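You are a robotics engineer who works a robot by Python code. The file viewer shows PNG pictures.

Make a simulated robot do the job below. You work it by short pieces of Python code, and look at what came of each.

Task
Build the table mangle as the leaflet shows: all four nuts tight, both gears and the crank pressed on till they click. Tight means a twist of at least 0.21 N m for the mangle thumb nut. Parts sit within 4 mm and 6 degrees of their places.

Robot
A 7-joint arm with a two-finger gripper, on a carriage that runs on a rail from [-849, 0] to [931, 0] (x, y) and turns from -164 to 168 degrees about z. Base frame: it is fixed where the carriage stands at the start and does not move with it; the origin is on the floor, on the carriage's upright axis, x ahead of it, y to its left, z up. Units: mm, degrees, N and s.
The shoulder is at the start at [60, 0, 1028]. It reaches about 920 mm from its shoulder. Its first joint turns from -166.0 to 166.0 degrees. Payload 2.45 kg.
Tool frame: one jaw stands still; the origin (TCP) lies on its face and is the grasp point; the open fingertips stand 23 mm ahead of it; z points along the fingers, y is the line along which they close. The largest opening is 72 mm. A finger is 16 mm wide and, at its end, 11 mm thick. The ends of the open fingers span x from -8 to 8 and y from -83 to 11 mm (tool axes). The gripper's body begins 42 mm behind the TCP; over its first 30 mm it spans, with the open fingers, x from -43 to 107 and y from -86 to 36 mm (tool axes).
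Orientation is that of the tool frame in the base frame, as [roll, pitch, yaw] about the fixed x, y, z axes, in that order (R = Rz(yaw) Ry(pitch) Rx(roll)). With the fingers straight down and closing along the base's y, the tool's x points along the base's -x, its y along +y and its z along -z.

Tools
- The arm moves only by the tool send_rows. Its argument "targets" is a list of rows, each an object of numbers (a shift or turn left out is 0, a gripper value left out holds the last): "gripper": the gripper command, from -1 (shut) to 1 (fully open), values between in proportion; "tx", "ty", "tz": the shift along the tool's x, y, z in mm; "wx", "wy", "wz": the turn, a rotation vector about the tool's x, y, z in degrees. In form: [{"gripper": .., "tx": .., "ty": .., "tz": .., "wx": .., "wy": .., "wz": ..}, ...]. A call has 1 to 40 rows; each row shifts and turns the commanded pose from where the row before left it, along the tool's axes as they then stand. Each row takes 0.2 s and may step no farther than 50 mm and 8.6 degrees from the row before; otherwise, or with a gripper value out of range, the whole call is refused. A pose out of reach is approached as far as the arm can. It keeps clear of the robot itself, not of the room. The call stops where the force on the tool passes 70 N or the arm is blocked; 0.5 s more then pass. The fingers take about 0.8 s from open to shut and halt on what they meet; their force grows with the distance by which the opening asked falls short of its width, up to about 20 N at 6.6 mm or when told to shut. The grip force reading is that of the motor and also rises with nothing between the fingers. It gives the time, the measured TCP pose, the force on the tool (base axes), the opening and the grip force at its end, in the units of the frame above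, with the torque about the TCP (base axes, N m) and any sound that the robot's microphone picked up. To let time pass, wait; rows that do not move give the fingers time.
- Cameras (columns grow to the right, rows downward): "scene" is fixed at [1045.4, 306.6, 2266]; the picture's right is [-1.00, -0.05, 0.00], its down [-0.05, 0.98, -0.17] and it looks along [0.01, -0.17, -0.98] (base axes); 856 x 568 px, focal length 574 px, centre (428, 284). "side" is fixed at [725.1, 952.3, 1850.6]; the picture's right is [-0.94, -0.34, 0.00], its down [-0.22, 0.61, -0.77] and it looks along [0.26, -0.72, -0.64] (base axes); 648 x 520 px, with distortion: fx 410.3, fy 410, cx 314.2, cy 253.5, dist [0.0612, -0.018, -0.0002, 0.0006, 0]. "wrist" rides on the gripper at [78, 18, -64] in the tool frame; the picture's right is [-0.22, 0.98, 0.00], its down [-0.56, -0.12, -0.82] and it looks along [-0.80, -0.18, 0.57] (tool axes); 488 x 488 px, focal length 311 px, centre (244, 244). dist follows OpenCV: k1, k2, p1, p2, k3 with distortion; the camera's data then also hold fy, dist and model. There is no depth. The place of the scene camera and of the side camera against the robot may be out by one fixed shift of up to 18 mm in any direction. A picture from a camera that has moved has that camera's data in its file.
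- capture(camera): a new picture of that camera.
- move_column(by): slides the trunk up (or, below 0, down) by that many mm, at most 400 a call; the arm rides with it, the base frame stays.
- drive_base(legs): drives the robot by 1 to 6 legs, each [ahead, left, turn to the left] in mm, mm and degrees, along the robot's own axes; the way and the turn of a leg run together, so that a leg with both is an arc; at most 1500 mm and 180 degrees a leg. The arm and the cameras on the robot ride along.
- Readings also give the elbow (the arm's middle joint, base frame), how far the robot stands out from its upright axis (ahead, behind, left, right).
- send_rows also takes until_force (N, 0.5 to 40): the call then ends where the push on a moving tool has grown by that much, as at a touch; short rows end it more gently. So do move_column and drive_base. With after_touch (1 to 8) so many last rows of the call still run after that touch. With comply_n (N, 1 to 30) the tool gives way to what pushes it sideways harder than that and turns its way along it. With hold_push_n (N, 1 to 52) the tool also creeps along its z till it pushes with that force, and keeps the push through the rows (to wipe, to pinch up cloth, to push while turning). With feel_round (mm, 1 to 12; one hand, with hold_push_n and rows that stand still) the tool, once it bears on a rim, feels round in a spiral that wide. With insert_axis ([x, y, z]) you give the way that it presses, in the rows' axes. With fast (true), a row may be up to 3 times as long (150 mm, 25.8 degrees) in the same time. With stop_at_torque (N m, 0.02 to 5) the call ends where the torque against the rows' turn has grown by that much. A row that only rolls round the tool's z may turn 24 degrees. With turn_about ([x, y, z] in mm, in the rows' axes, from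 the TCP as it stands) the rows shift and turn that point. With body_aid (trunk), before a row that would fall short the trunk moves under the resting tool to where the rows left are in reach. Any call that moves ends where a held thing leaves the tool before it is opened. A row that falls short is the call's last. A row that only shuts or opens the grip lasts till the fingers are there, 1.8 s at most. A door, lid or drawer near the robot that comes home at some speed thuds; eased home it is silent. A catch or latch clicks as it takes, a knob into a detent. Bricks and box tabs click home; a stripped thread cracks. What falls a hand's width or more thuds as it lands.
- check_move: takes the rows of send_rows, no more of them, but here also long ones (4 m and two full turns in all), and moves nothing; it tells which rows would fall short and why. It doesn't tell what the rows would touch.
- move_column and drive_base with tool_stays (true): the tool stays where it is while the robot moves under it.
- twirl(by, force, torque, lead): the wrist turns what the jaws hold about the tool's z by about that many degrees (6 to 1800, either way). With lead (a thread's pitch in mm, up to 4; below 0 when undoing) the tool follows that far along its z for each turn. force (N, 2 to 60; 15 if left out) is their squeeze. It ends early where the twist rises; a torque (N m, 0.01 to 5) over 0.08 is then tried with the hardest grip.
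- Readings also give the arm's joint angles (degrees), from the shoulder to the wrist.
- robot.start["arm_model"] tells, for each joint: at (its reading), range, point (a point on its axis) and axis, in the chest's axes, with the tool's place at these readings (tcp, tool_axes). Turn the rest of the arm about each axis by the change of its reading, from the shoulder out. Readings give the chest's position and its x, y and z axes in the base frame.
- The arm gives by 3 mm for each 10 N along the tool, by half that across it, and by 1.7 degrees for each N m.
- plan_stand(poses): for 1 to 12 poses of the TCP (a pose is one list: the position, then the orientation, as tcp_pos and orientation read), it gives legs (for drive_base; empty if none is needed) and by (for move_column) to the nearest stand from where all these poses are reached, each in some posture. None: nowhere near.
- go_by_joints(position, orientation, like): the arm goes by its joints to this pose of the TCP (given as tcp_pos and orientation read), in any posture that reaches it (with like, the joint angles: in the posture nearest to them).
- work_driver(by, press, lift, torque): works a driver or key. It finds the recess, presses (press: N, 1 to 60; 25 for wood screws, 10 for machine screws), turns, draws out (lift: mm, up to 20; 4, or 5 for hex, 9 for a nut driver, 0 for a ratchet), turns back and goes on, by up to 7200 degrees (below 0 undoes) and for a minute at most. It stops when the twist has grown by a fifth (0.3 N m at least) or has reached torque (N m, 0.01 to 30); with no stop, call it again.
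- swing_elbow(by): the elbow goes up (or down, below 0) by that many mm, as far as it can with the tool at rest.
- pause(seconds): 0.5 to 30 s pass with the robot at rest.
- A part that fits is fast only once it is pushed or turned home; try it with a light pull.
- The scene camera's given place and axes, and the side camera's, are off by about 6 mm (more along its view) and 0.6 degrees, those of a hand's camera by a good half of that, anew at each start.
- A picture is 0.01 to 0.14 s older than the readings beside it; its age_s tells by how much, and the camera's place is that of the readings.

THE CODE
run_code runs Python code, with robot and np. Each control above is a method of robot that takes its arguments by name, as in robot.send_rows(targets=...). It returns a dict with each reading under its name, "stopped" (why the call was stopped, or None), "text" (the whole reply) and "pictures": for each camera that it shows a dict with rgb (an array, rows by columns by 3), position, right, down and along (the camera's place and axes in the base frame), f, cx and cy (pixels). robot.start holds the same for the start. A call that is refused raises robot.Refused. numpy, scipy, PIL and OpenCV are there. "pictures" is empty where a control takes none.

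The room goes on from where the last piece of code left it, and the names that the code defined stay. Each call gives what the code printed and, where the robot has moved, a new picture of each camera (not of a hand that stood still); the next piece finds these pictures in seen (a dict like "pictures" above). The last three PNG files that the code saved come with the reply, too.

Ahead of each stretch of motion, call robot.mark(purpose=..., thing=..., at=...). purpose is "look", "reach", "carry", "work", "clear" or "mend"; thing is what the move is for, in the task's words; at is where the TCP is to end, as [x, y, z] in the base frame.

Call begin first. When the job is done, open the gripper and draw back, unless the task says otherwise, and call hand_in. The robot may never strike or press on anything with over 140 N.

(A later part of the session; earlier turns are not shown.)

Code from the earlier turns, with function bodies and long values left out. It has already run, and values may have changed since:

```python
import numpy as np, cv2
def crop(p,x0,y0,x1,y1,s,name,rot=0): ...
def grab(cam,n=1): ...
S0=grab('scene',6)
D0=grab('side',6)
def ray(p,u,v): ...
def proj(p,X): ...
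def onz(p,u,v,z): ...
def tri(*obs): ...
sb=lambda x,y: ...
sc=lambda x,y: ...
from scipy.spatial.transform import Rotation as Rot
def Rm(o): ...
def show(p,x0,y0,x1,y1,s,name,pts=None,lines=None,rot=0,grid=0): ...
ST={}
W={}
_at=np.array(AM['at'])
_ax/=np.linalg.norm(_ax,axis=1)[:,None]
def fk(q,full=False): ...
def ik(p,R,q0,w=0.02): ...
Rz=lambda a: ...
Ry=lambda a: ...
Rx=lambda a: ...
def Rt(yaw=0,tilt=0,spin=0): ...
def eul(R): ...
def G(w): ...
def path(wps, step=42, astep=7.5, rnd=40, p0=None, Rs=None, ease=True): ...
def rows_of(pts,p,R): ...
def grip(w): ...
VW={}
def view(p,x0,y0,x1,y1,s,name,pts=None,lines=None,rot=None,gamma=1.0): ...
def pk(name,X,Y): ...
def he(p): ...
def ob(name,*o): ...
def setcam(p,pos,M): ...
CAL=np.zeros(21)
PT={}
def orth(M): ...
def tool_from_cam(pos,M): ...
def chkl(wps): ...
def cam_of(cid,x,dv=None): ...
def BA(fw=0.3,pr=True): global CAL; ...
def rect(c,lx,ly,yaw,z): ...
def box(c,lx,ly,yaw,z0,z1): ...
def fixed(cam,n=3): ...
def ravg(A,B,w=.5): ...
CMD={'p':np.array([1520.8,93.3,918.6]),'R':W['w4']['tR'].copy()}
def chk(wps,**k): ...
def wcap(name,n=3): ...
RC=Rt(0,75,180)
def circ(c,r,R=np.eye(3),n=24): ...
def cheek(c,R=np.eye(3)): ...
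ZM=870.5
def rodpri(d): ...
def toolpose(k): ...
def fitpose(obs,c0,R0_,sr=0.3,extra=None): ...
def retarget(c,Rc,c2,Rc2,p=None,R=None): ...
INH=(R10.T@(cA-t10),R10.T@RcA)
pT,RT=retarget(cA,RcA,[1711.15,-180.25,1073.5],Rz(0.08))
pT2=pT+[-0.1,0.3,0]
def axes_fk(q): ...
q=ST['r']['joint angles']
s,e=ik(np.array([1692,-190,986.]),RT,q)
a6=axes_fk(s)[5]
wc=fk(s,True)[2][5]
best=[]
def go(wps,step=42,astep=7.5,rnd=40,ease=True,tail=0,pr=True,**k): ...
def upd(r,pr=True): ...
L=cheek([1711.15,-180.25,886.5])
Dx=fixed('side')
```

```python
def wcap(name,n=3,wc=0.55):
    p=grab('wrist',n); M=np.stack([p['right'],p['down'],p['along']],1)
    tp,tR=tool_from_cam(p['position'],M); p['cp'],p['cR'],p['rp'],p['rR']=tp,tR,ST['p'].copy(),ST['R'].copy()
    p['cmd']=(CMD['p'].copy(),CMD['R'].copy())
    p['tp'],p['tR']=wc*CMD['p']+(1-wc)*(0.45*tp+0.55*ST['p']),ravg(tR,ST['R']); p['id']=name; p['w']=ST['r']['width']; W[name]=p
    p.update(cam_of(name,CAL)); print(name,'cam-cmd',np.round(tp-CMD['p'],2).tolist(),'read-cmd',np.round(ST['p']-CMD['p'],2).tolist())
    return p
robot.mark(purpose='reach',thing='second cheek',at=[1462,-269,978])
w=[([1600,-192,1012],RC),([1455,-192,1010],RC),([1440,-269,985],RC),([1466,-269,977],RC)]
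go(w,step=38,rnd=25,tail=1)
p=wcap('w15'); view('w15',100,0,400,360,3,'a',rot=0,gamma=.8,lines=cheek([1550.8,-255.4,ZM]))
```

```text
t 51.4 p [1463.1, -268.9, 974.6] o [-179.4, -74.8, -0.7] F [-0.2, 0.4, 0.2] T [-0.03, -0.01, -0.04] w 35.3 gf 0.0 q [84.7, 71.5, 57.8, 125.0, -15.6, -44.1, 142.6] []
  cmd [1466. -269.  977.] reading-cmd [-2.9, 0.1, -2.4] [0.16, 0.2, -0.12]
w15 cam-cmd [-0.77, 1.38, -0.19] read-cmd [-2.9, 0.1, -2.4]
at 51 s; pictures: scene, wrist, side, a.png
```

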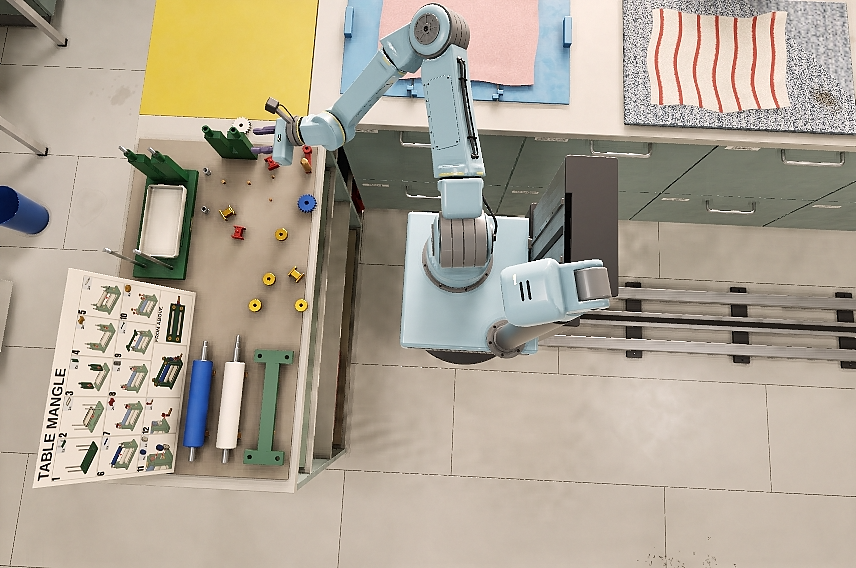

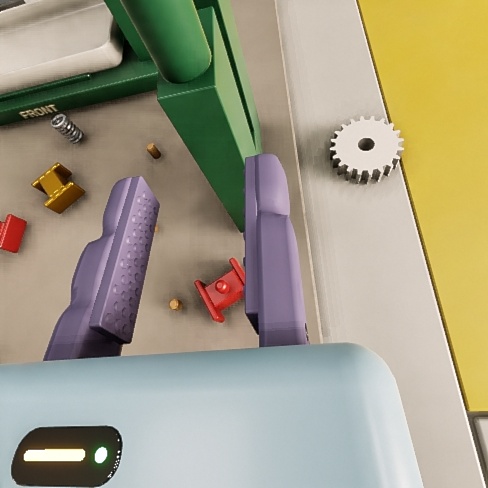

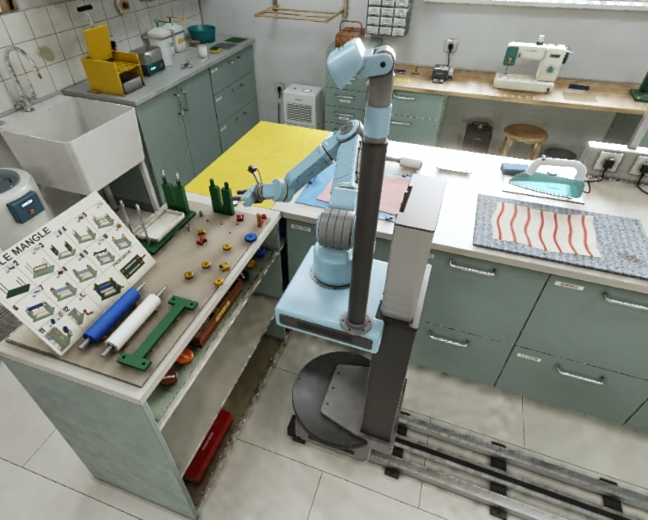

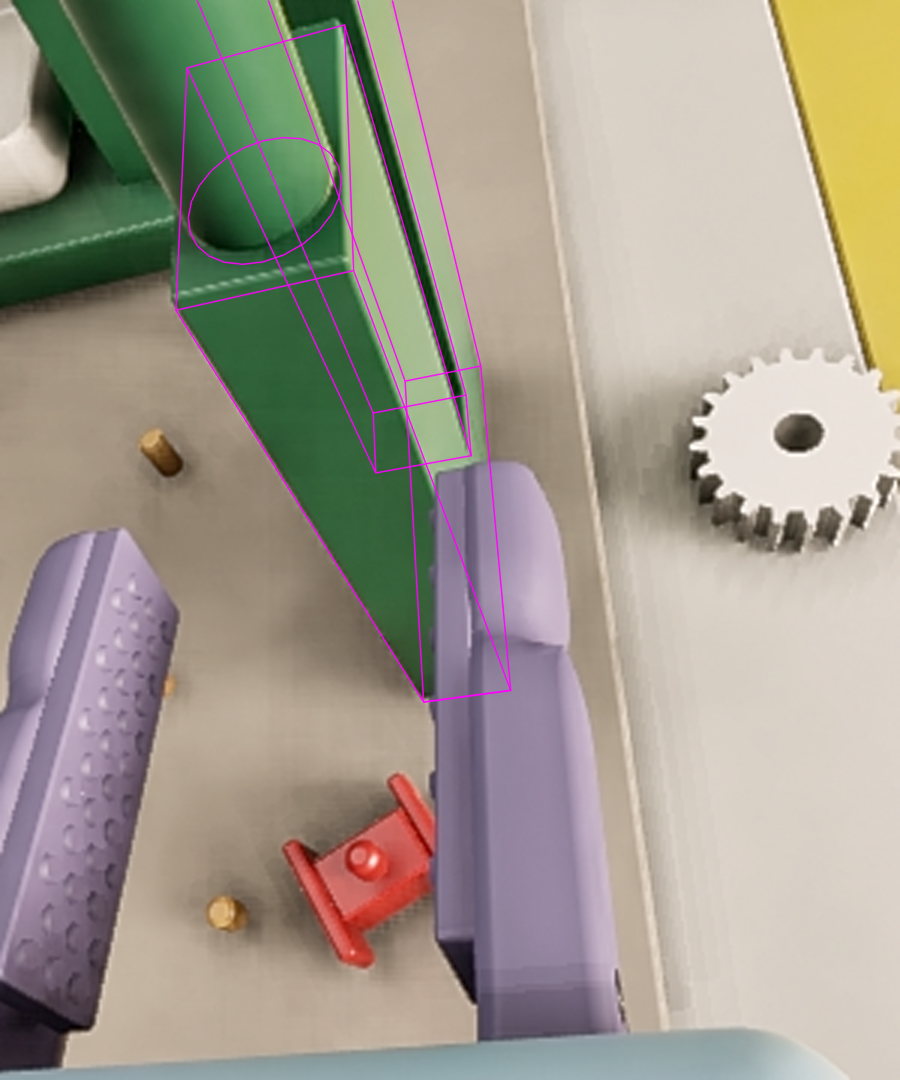

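```python
print('leaflet',tri((S0,195.3,292.5),(D0,155,261.3)),tri((S0,68,268.5),(D0,97,191.3)),tri((S0,174,473),(D0,61,355.5)))
robot.mark(purpose='reach',thing='second cheek',at=[1534,-266,969.5])
go([([1534,-268.7,969.5],RC,34)],step=24)
go([([1534,-266,969.5],RC,26)])
grip(0)
p=wcap('w16')
robot.mark(purpose='carry',thing='second cheek',at=[1690,71,1188])
go([([1534,-266,1000],RC),([1545,-240,1192],RC),([1640,40,1192],RC),([1692,71,1186],RC)],step=38,rnd=50,tail=2)
p=wcap('w17',6)
t16,R16=toolpose('w16');t17,R17=toolpose('w17')
c0=t17+R17@R16.T@(np.array([1550.8,-255.4,ZM])-t16);Rc0=R17@R16.T
view('w17',100,0,400,360,3,'a',rot=0,gamma=.8,lines=cheek(c0,Rc0)+[circ(PT[n],4) for n in('r_n+','r_f+')])
view('w17',285,200,350,345,8,'b',rot=0)
view('w17',60,0,270,320,4,'c',rot=0,gamma=.7)
```

```text
leaflet (array([1620.7,  106.5,  877.5]), [1.3, 1.3]) (array([1771.4,  105.7, 1131.1]), [2.9, 2.9]) (array([1616.7,  527.7,  877.6]), [0.5, 0.5])
t 52.9 p [1531.8, -269.0, 968.4] o [-179.3, -74.8, -0.8] F [-0.6, 0.5, 0.2] T [0.0, 0.01, 0.0] w 33.5 gf 0.0 q [76.1, 73.3, 57.7, 114.3, -13.4, -40.8, 142.5] []
  cmd [1534.  -268.7  969.5] reading-cmd [-2.2, -0.3, -1.1] [0.18, 0.2, -0.12]
t 53.5 p [1532.7, -267.6, 969.6] o [-179.5, -74.9, -0.8] F [-0.4, 0.7, 0.2] T [0.01, 0.03, 0.03] w 25.6 gf 0.1 q [76.0, 73.3, 57.7, 114.6, -13.0, -41.3, 142.4] []
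  cmd [1534.  -266.   969.5] reading-cmd [-1.3, -1.6, 0.1] [0.13, 0.1, -0.32]
t 54.3 p [1532.5, -266.2, 970.3] o [-178.8, -74.9, -1.3] F [0.1, 2.0, 1.5] T [0.1, 0.01, 0.06] w 20.1 gf 20.2 q [76.0, 73.4, 57.8, 114.6, -13.0, -41.2, 142.4] ['mean force: [0.04, 0.78, 0.31]']
w16 cam-cmd [-2.35, 0.83, 0.07] read-cmd [-1.5, -0.2, 0.8]
t 58.7 p [1690.0, 68.7, 1185.7] o [179.6, -74.8, 0.2] F [0.2, 0.1, -6.8] T [-0.08, 0.2, -0.01] w 19.5 gf 19.9 q [22.6, 43.4, 47.7, 96.6, 46.8, -45.2, 135.6] ['mean force: [0.44, 0.08, -7.57]']
  cmd [1692.   71. 1186.] reading-cmd [-2.0, -2.3, -0.3] [-0.1, 0.2, -0.19]
w17 cam-cmd [-0.94, -2.49, 1.07] read-cmd [-2.0, -2.3, -0.3]
at 59 s; pictures: scene, wrist, side, a.png, b.png, c.png
```

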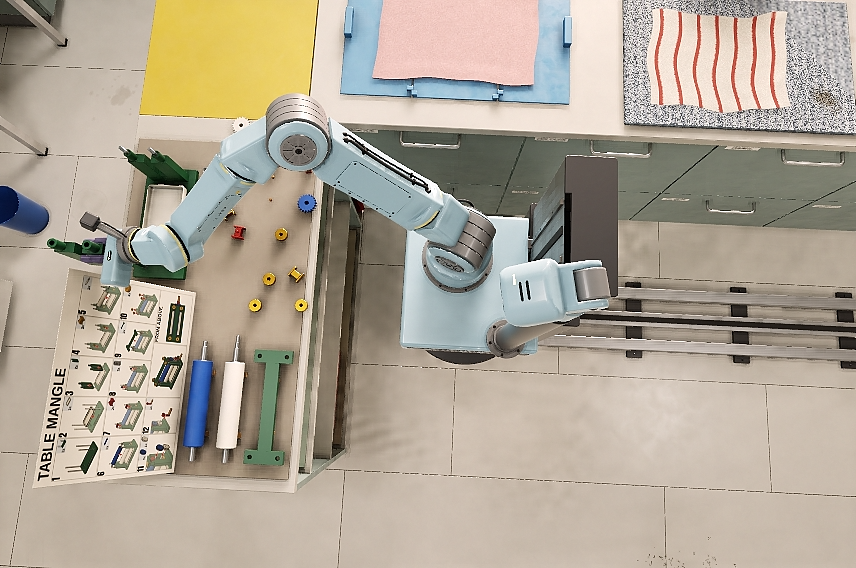

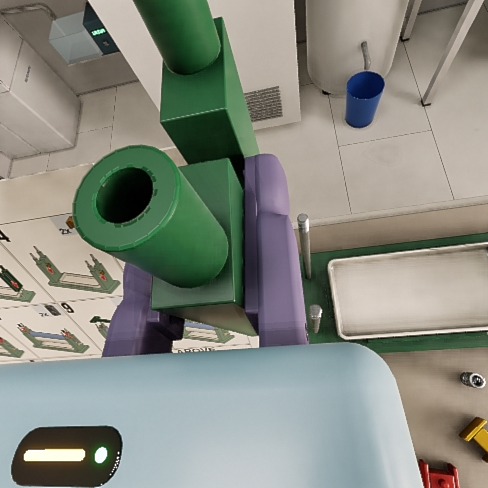

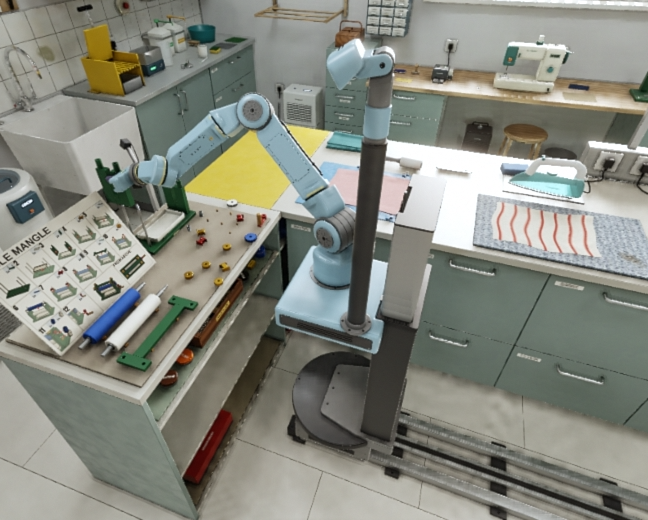

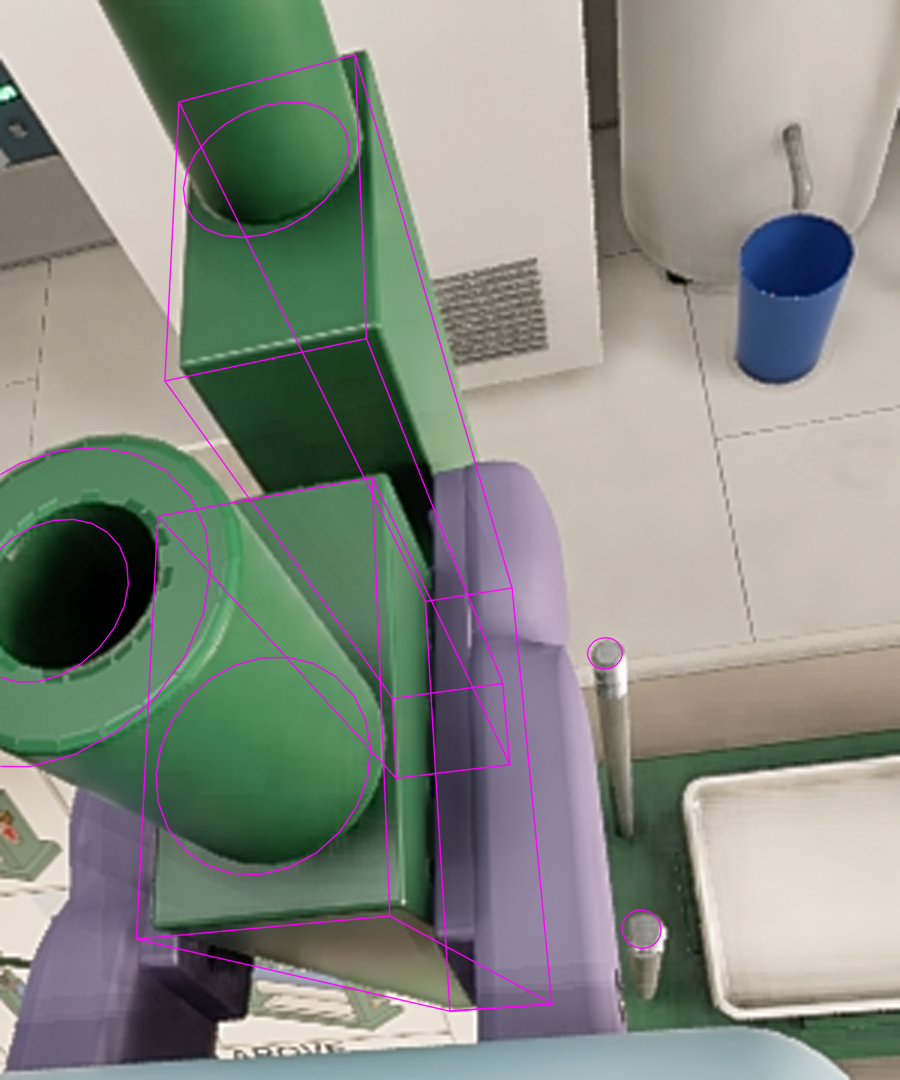

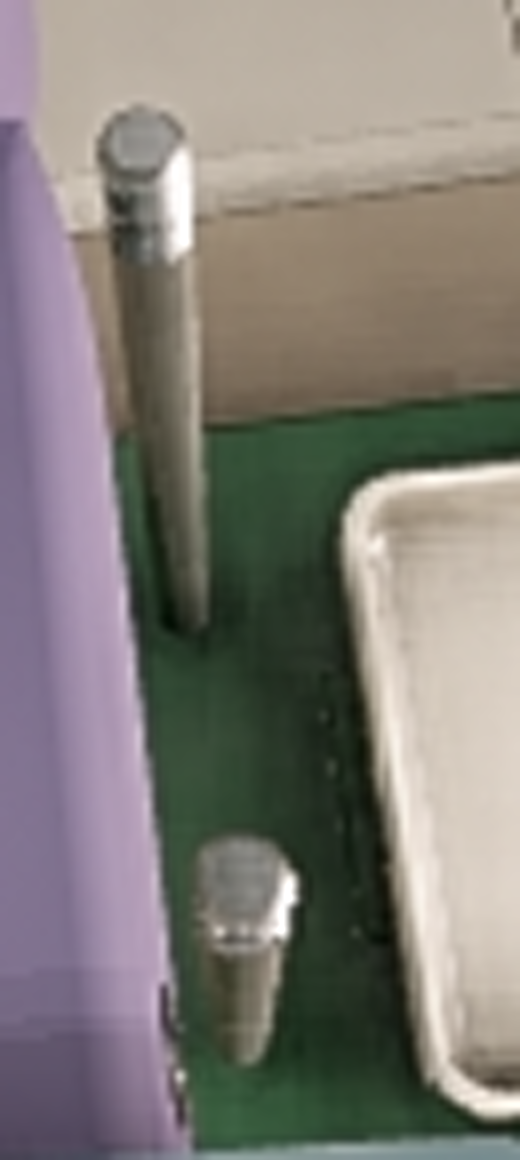

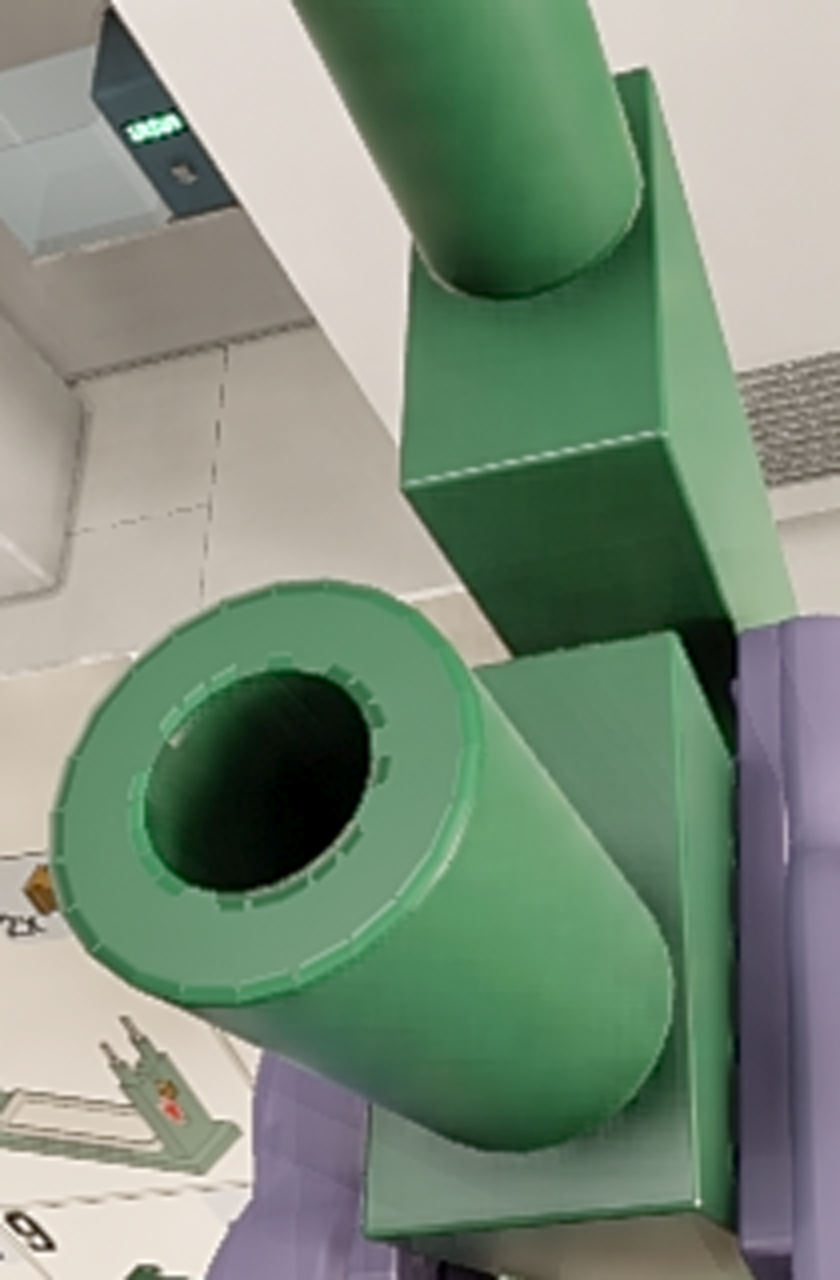

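```python
feat=[(pk('c',649,67),(45,-10,121)),(pk('c',666,433),(8.2,-10,121)),(pk('c',402,487),(8.2,10,121)),(pk('c',677,631),(-7.7,-10,121)),(pk('c',700,1203),(-45,-10,121)),(pk('c',364,1238),(-45,10,121)),(pk('c',258,781),(-32,0,149.5))]
c,Rc=fitpose(feat,c0,R17@INH[1]); print(c0,c,np.round(np.degrees(Rot.from_matrix(Rc).as_rotvec()),2).tolist(),np.round(np.degrees(Rot.from_matrix(R17@INH[1]).as_rotvec()),2).tolist())
rf,rn=onz(*pk('b',140,146),1068.7),onz(*pk('b',243,876),1068.7); print(rf,rn)
rc=(rf+rn)/2; yaw=np.degrees(np.arctan2(rf[1]-rn[1],rf[0]-rn[0])); print(rc,yaw)
```

```text
res px [0.3, -0.2, 0.1, 0.5, -0.8, 0.9, -0.4, -0.5, 0.2, 0.6, 0.1, -0.5, -0.0, -0.2]
[1708.9   79.8 1086.9] [1710.    78.8 1086.4] [-0.23, -0.05, -0.19] [-0.23, 0.08, -0.12]
[1742.4   50.5 1068.7] [1678.8   50.  1068.7]
[1710.6   50.3 1068.7] 0.4262303974730767
at 59 s; pictures: none, as the robot has not moved
```

```python
pT,RT=retarget(c,Rot.from_rotvec(np.radians([-0.18,-0.03,-0.17])).as_matrix(),[1710.75,50.3,1073.5],Rz(0.2)); print(pT)
robot.mark(purpose='carry',thing='second cheek',at=[float(pT[0]),float(pT[1]),986])
go([(pT+[0,0,7],RT),(pT,RT)],step=14,rnd=6,tail=1)
r=go([(pT+[0,0,-22],RT)],step=3,until_force=4,ease=False)
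if not r['stopped'] and abs(r['contact_force'][2]+7.5)<2:
    go([(pT+[0,0,-181],RT)],step=18)
    r=go([(pT+[0,0,-188.5],RT)],step=2.5,until_force=4,ease=False)
```

```text
[1692.9   42.  1173.1]
t 60.7 p [1691.2, 40.8, 1173.3] o [-178.7, -75.0, -1.0] F [-0.1, -1.1, -7.3] T [-0.08, 0.12, 0.01] w 19.5 gf 19.8 q [26.9, 44.9, 49.1, 97.9, 41.1, -44.0, 138.0] []
  cmd [1692.9   42.  1173.1] reading-cmd [-1.68, -1.23, 0.22] [0.16, -0.03, -0.11]
t 62.7 p [1692.3, 41.2, 1150.6] o [-179.4, -75.0, -0.5] F [0.0, -0.8, -8.1] T [-0.19, 0.08, -0.03] w 19.5 gf 19.9 q [26.9, 47.3, 49.3, 99.0, 39.2, -47.3, 140.1] []
  cmd [1692.9   42.  1151.1] reading-cmd [-0.58, -0.83, -0.48] [-0.02, -0.03, -0.29]
t 65.3 p [1691.1, 40.0, 991.4] o [-179.1, -75.2, -0.7] F [1.2, -0.1, -8.4] T [-0.1, -0.05, 0.01] w 19.5 gf 20.1 q [26.2, 66.4, 48.0, 99.9, 27.1, -63.6, 149.4] []
  cmd [1692.9   42.   992.1] reading-cmd [-1.78, -2.03, -0.68] [0.05, -0.23, -0.2]
t 66.2 p [1690.7, 40.6, 984.8] o [-179.1, -75.0, -0.5] F [2.1, 0.5, -6.6] T [-0.1, 0.04, 0.01] w 19.5 gf 20.0 q [26.1, 67.2, 47.8, 99.6, 26.6, -64.0, 149.5] []
  cmd [1692.9   42.   984.6] reading-cmd [-2.18, -1.43, 0.22] [0.05, -0.03, -0.0]
at 66 s; pictures: scene, wrist, side
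```

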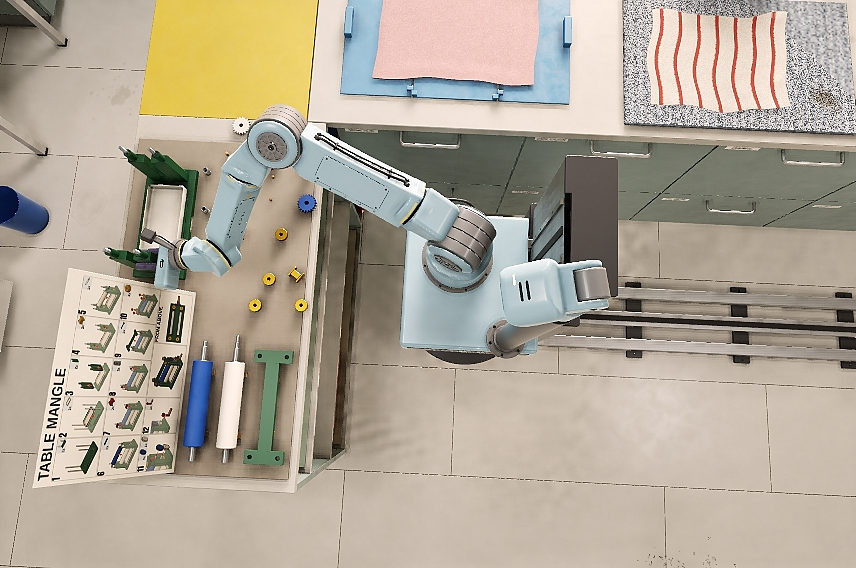

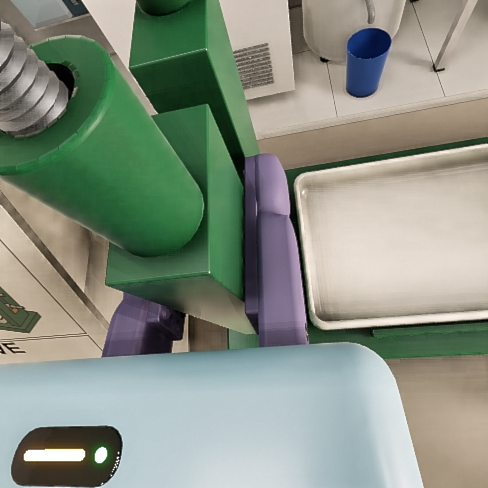

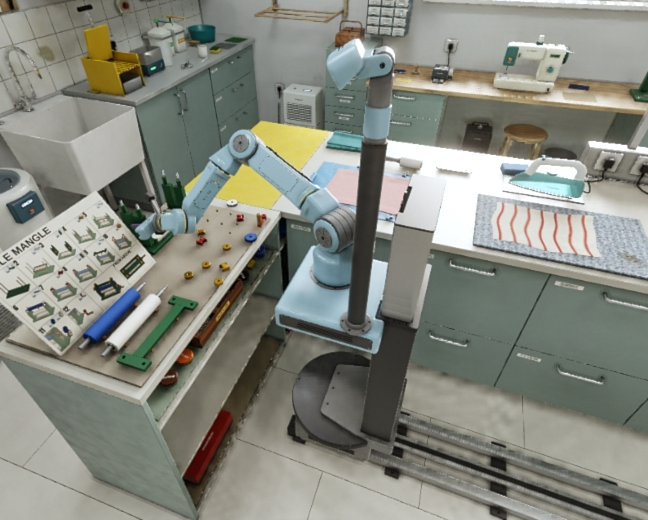

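```python
p=wcap('w18',3)
view('w18',0,0,300,360,3,'a',rot=0,gamma=.8)
feat=[(pk('a',624,147),(8.2,-10,121)),(pk('a',391,203),(8.2,10,121)),(pk('a',624,312),(-7.7,-10,121)),(pk('a',630,820),(-45,-10,121)),(pk('a',317,849),(-45,10,121))]
c,Rc=fitpose(feat,np.array([1710.75,50.3,905]),np.eye(3),sr=0.5); print(c,np.round(np.degrees(Rot.from_matrix(Rc).as_rotvec()),2).tolist())
view('w18',0,0,300,360,3,'a',rot=0,gamma=.8,lines=cheek(c,Rc))
Dx=fixed('side'); view(Dx,100,170,190,270,10,'c',lines=cheek(c,Rc))
```

```text
w18 cam-cmd [-1.86, -1.15, 1.08] read-cmd [-2.18, -1.43, 0.22]
res px [0.3, 0.2, -0.8, 0.2, 0.5, -0.6, -0.6, -0.2, 0.3, 0.3]
[1713.    51.3  901.6] [0.26, -0.09, -0.32]
at 66 s; pictures: a.png, c.png
```

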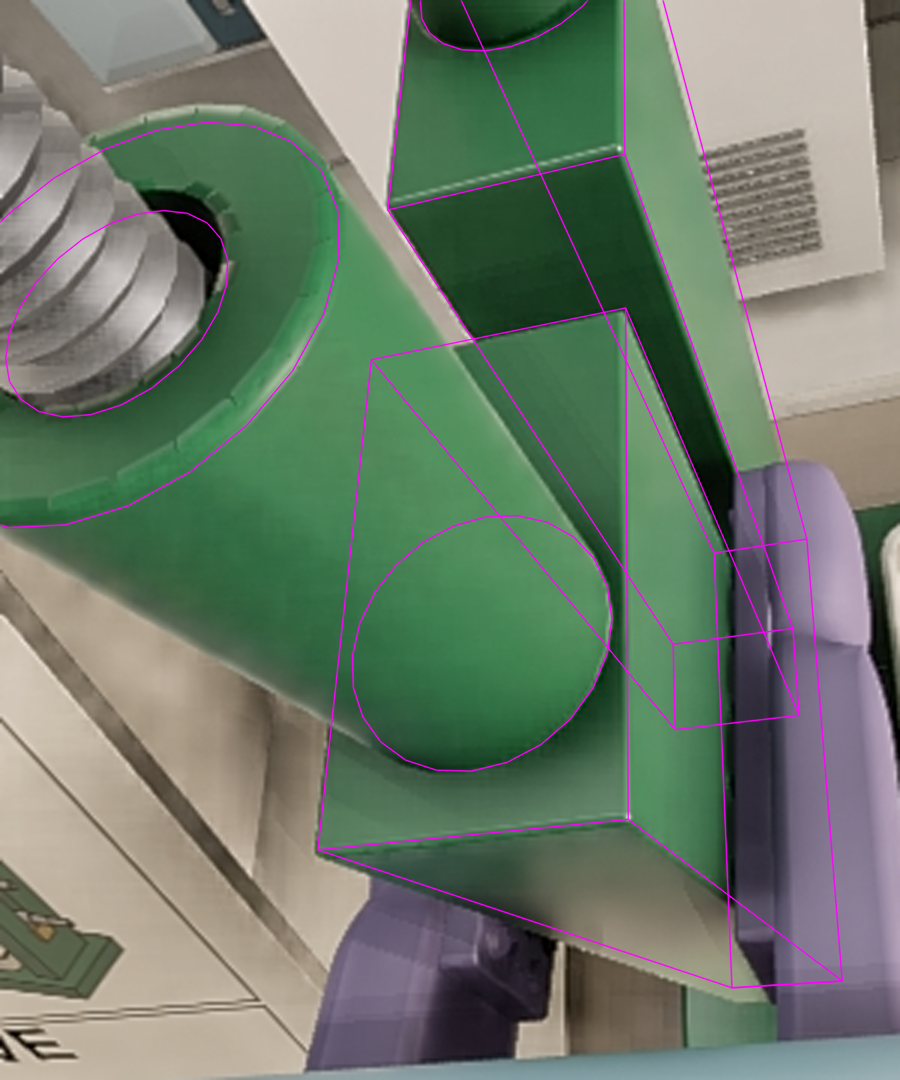

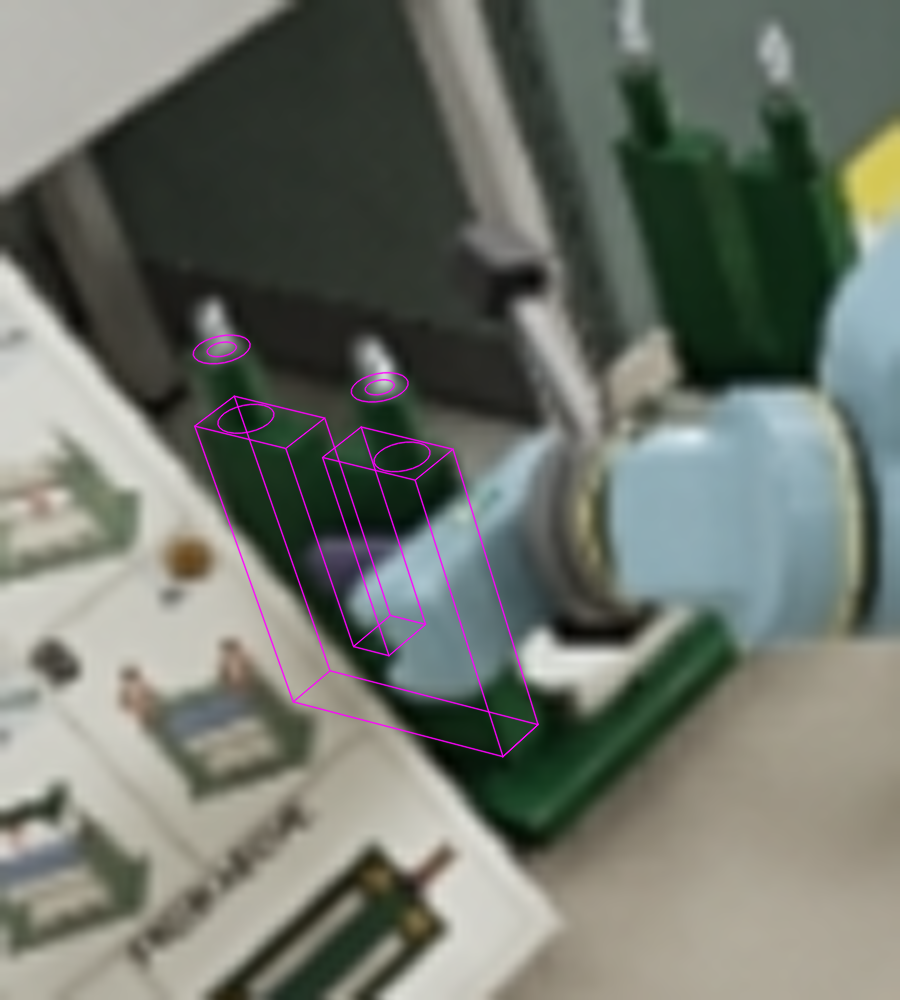

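```python
robot.mark(purpose='carry',thing='second cheek',at=[1692.5,42,968])
r=go([([1692.5,42,966.5],RT)],step=3,until_force=5,ease=False)
p=wcap('w19',3); view('w19',0,0,300,360,3,'a',rot=0,gamma=.8,lines=cheek([1712.5,51.2,886.5]))
```

```text
t 67.6 p [1690.0, 39.5, 977.6] o [-179.3, -75.0, -0.4] F [2.1, -0.7, -6.9] T [-0.08, -0.05, -0.02] w 19.5 gf 19.7 q [26.1, 68.0, 47.7, 99.5, 26.2, -64.4, 149.6] ["stopped in row 5: the force on the tool changed by as much as was asked; the commanded pose now lies on the row's line, as far along as the tool got"]
  cmd [1692.7   42.   977.5] reading-cmd [-2.73, -2.52, 0.06] [0.0, -0.03, -0.09]
w19 cam-cmd [-3.21, -1.23, 0.76] read-cmd [-2.73, -2.52, 0.06]
at 68 s; pictures: scene, wrist, side, a.png
```

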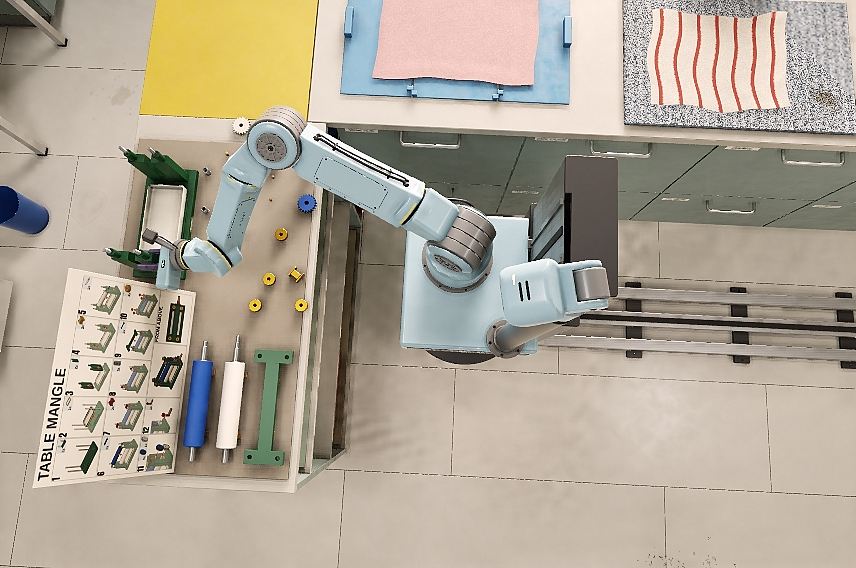

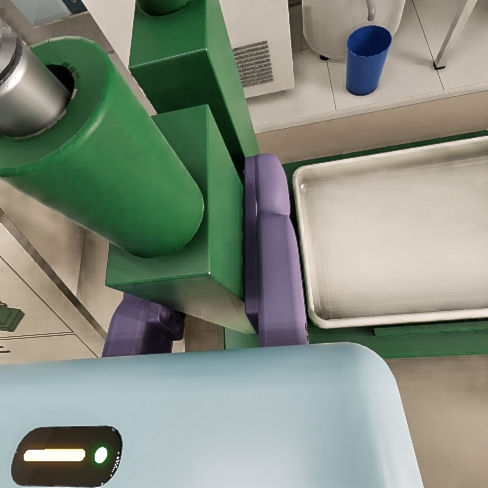

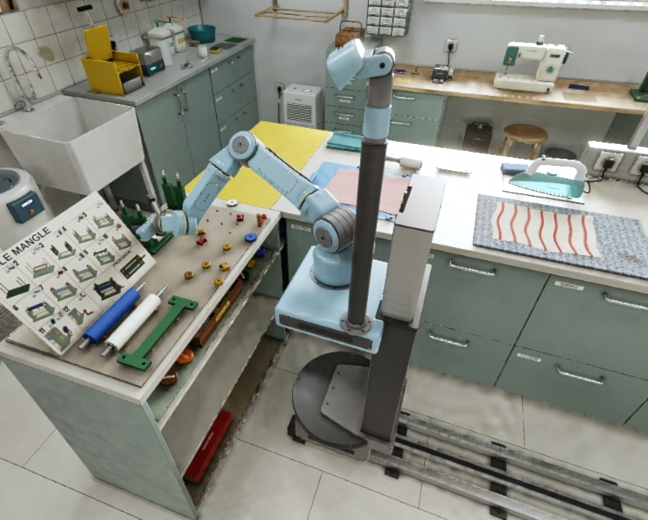

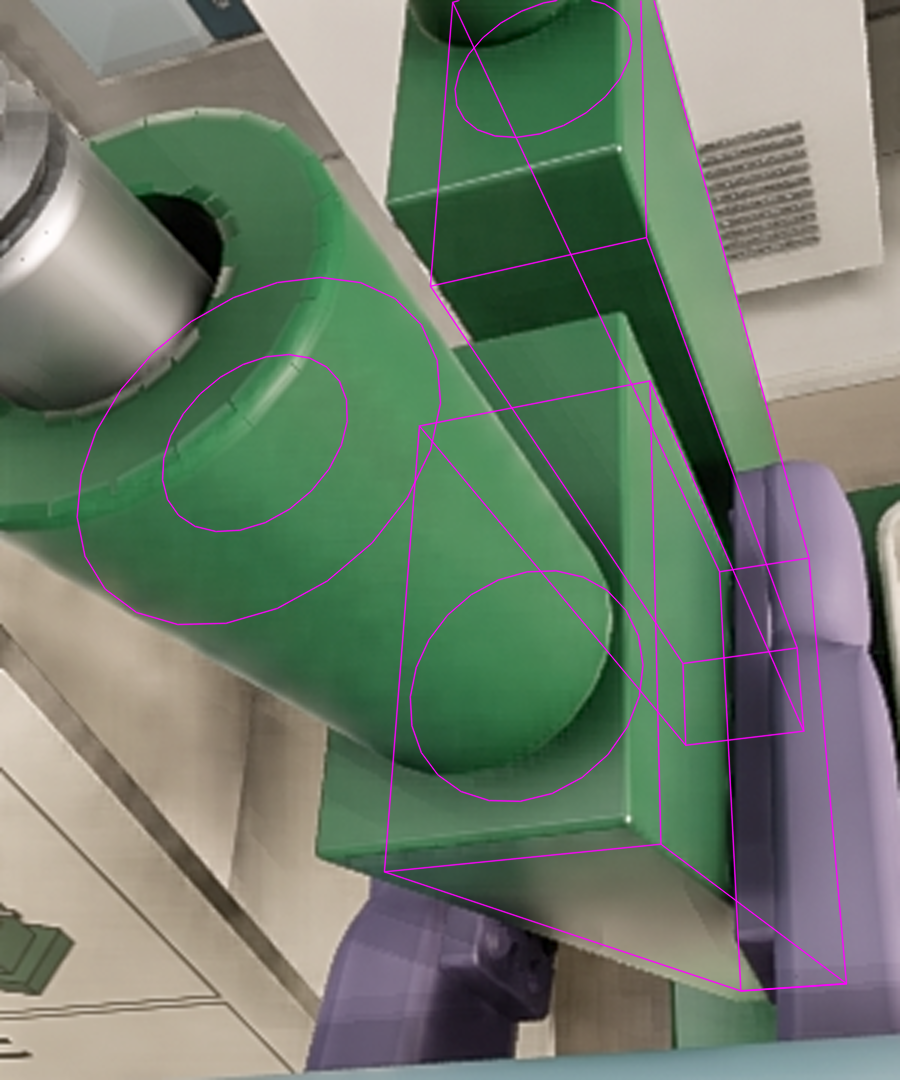

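```python
RT2=Ry(-0.25)@RT
r=go([([1693.6,42.2,976.5],RT2),([1693.6,42.2,968.5],RT2)],step=2.5,until_force=7,ease=False,rnd=0)
robot.mark(purpose='clear',thing='second cheek',at=[1693,39,CMD['p'][2]])
go([(CMD['p']+[0,-3,0],RT2,36)],tail=2)
p=wcap('w20',3); view('w20',0,0,300,360,3,'a',rot=0,gamma=.8,lines=cheek([1712.5,51.2,886.5]))
```

```text
t 68.7 p [1690.8, 41.6, 971.2] o [-180.0, -75.2, 0.2] F [-1.3, -1.3, -2.8] T [-0.12, -0.09, -0.04] w 19.5 gf 19.8 q [25.9, 69.0, 47.5, 99.0, 25.7, -65.0, 149.7] []
  cmd [1693.6   42.2  968.5] reading-cmd [-2.8, -0.6, 2.7] [-0.18, 0.02, -0.17]
t 70.1 p [1692.6, 37.7, 968.0] o [-179.8, -75.1, 0.0] F [0.1, -0.5, 0.9] T [-0.04, 0.01, 0.01] w 35.4 gf 0.1 q [26.0, 69.3, 47.5, 98.7, 25.2, -64.7, 149.8] ['mean force: [-0.02, 0.12, -0.05]']
  cmd [1693.6   39.2  968.5] reading-cmd [-1.0, -1.5, -0.5] [-0.13, 0.12, -0.18]
w20 cam-cmd [-2.6, 0.01, 2.23] read-cmd [-1.0, -1.5, -0.5]
at 70 s; pictures: scene, wrist, side, a.png
```

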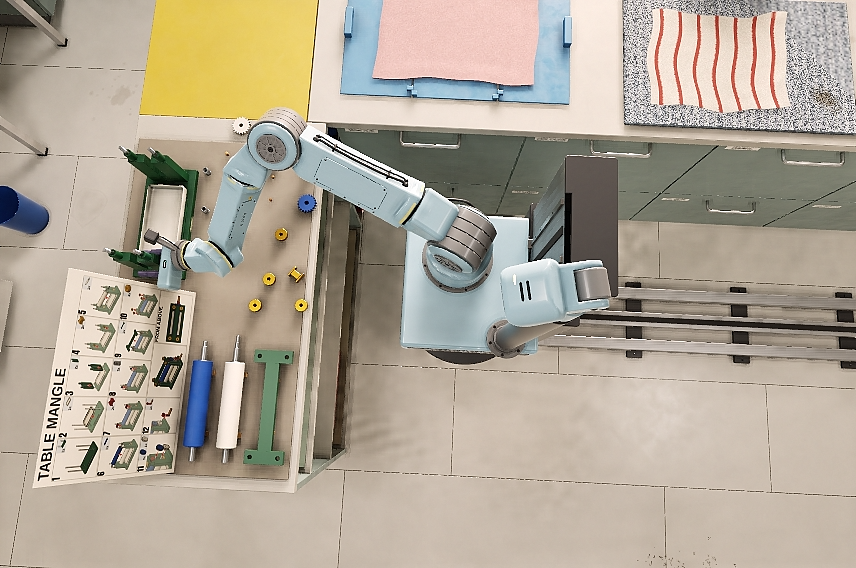

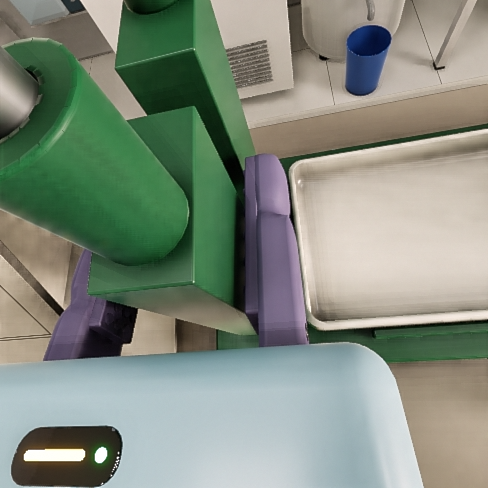

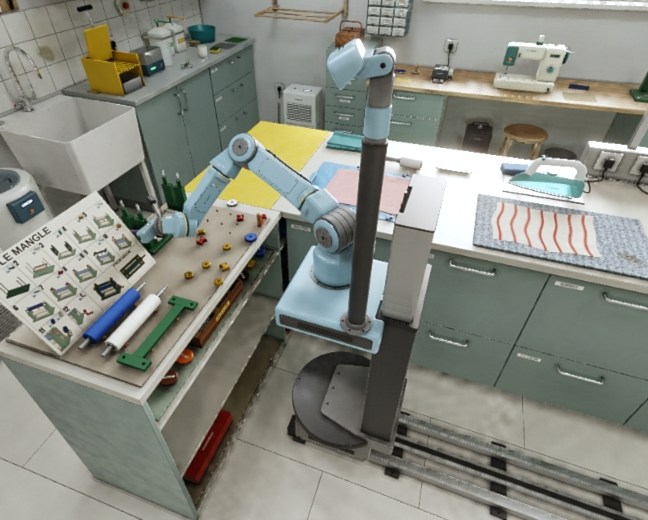

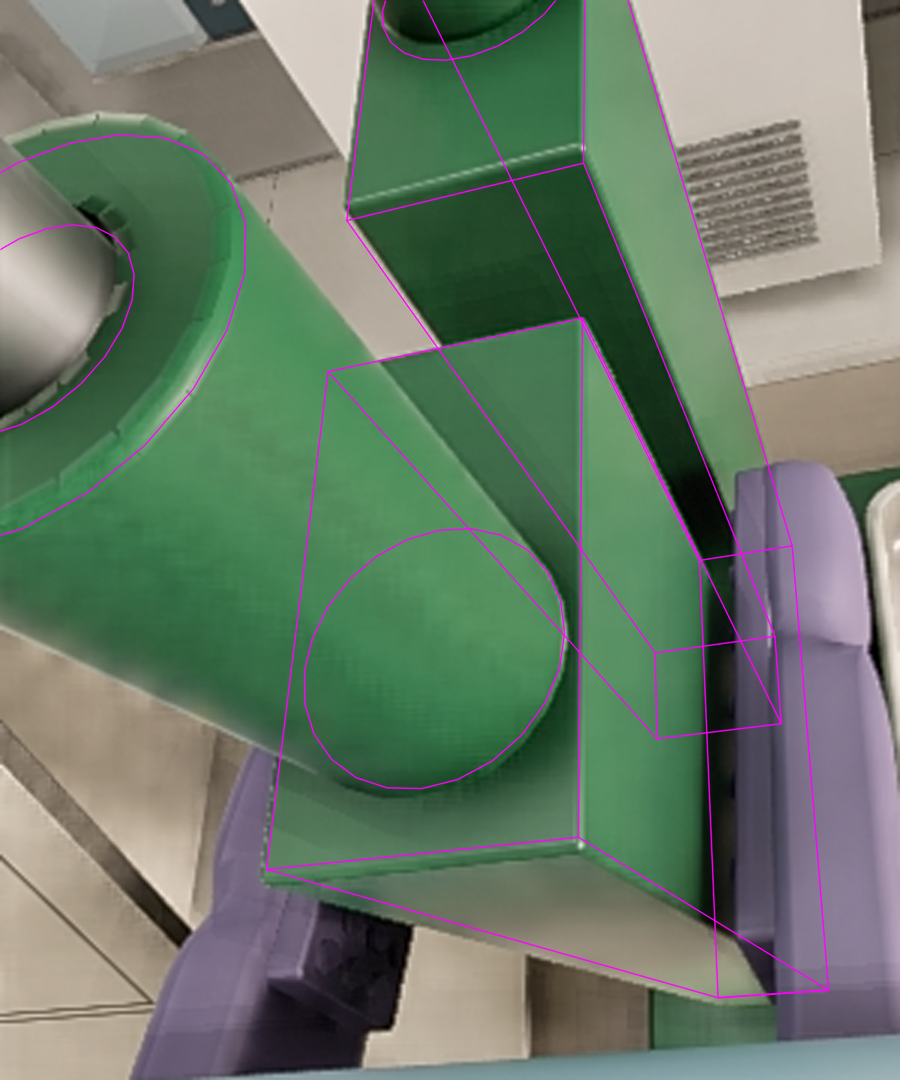

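```python
CMD['p']=CMD['p']+[-1.2,-0.7,0.3]
def grasp_pose(c,psi,th,half,tipz,tipoff,spin=180):
    R=Rt(psi,th,spin); u=Rz(psi)@[1.,0,0]
    tip=np.array([c[0],c[1],tipz])+u*tipoff+R[:,1]*half
    return tip-23*R[:,2],R
b1=np.mean([PT['br1_'+k] for k in 'abcd'],0); ax=(PT['br1_a']+PT['br1_b']-PT['br1_c']-PT['br1_d']); a1=np.degrees(np.arctan2(ax[1],ax[0]))
ax2=(PT['br1_b']+PT['br1_d']-PT['br1_a']-PT['br1_c']); print(b1,a1,np.degrees(np.arctan2(ax2[1],ax2[0]))-90)
pG,RG=grasp_pose(b1,a1-90,54,14.75+3,882,-3.5); print(pG)
VW['w2b']=(W['w2'],0,20,150,150,7,180)
q4=[onz(*pk('w2b',*a),885) for a in((636,55),(652,290),(945,152),(993,410))]; b2=np.mean(q4,0); d=q4[0]+q4[1]-q4[2]-q4[3]; print(b2,np.degrees(np.arctan2(d[1],d[0])),np.linalg.norm(d)/2)
w=[([1625,38.5,987],RC),([1570,20,1000],Rt(-12,70,180),42),(pG+[0,0,45],RG)]
chk(w,rnd=25)
robot.mark(purpose='reach',thing='brass bearing',at=(pG+[0,0,45]).tolist())
go(w,rnd=25,step=36,tail=2)
p=wcap('w21',4); view('w21',100,0,400,300,4,'a',rot=0,gamma=.8,pts=[PT['br1_'+k] for k in 'abcd'])
Dx=fixed('side'); view(Dx,150,170,260,270,10,'c')
```

```text
[1562.2  -99.   884.9] 37.53382893622196 37.74875104159429
[1534.7  -92.2  895.5]
[1378.    49.3  885. ] -36.98653854835921 25.637414059749318
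12 every row is in reach
t 73.0 p [1534.5, -91.6, 940.0] o [-179.8, -53.8, -52.7] F [-0.9, -1.0, -0.3] T [0.02, 0.01, -0.01] w 41.5 gf 0.0 q [32.5, 62.6, 50.1, 115.4, 88.4, -97.8, 171.5] ['mean force: [0.21, -0.45, -0.49]']
  cmd [1534.7  -92.2  940.5] reading-cmd [-0.19, 0.63, -0.52] [0.23, 0.03, -0.07]
w21 cam-cmd [-0.33, -0.16, -0.92] read-cmd [-0.19, 0.63, -0.52]
at 73 s; pictures: scene, wrist, side, a.png, c.png
```

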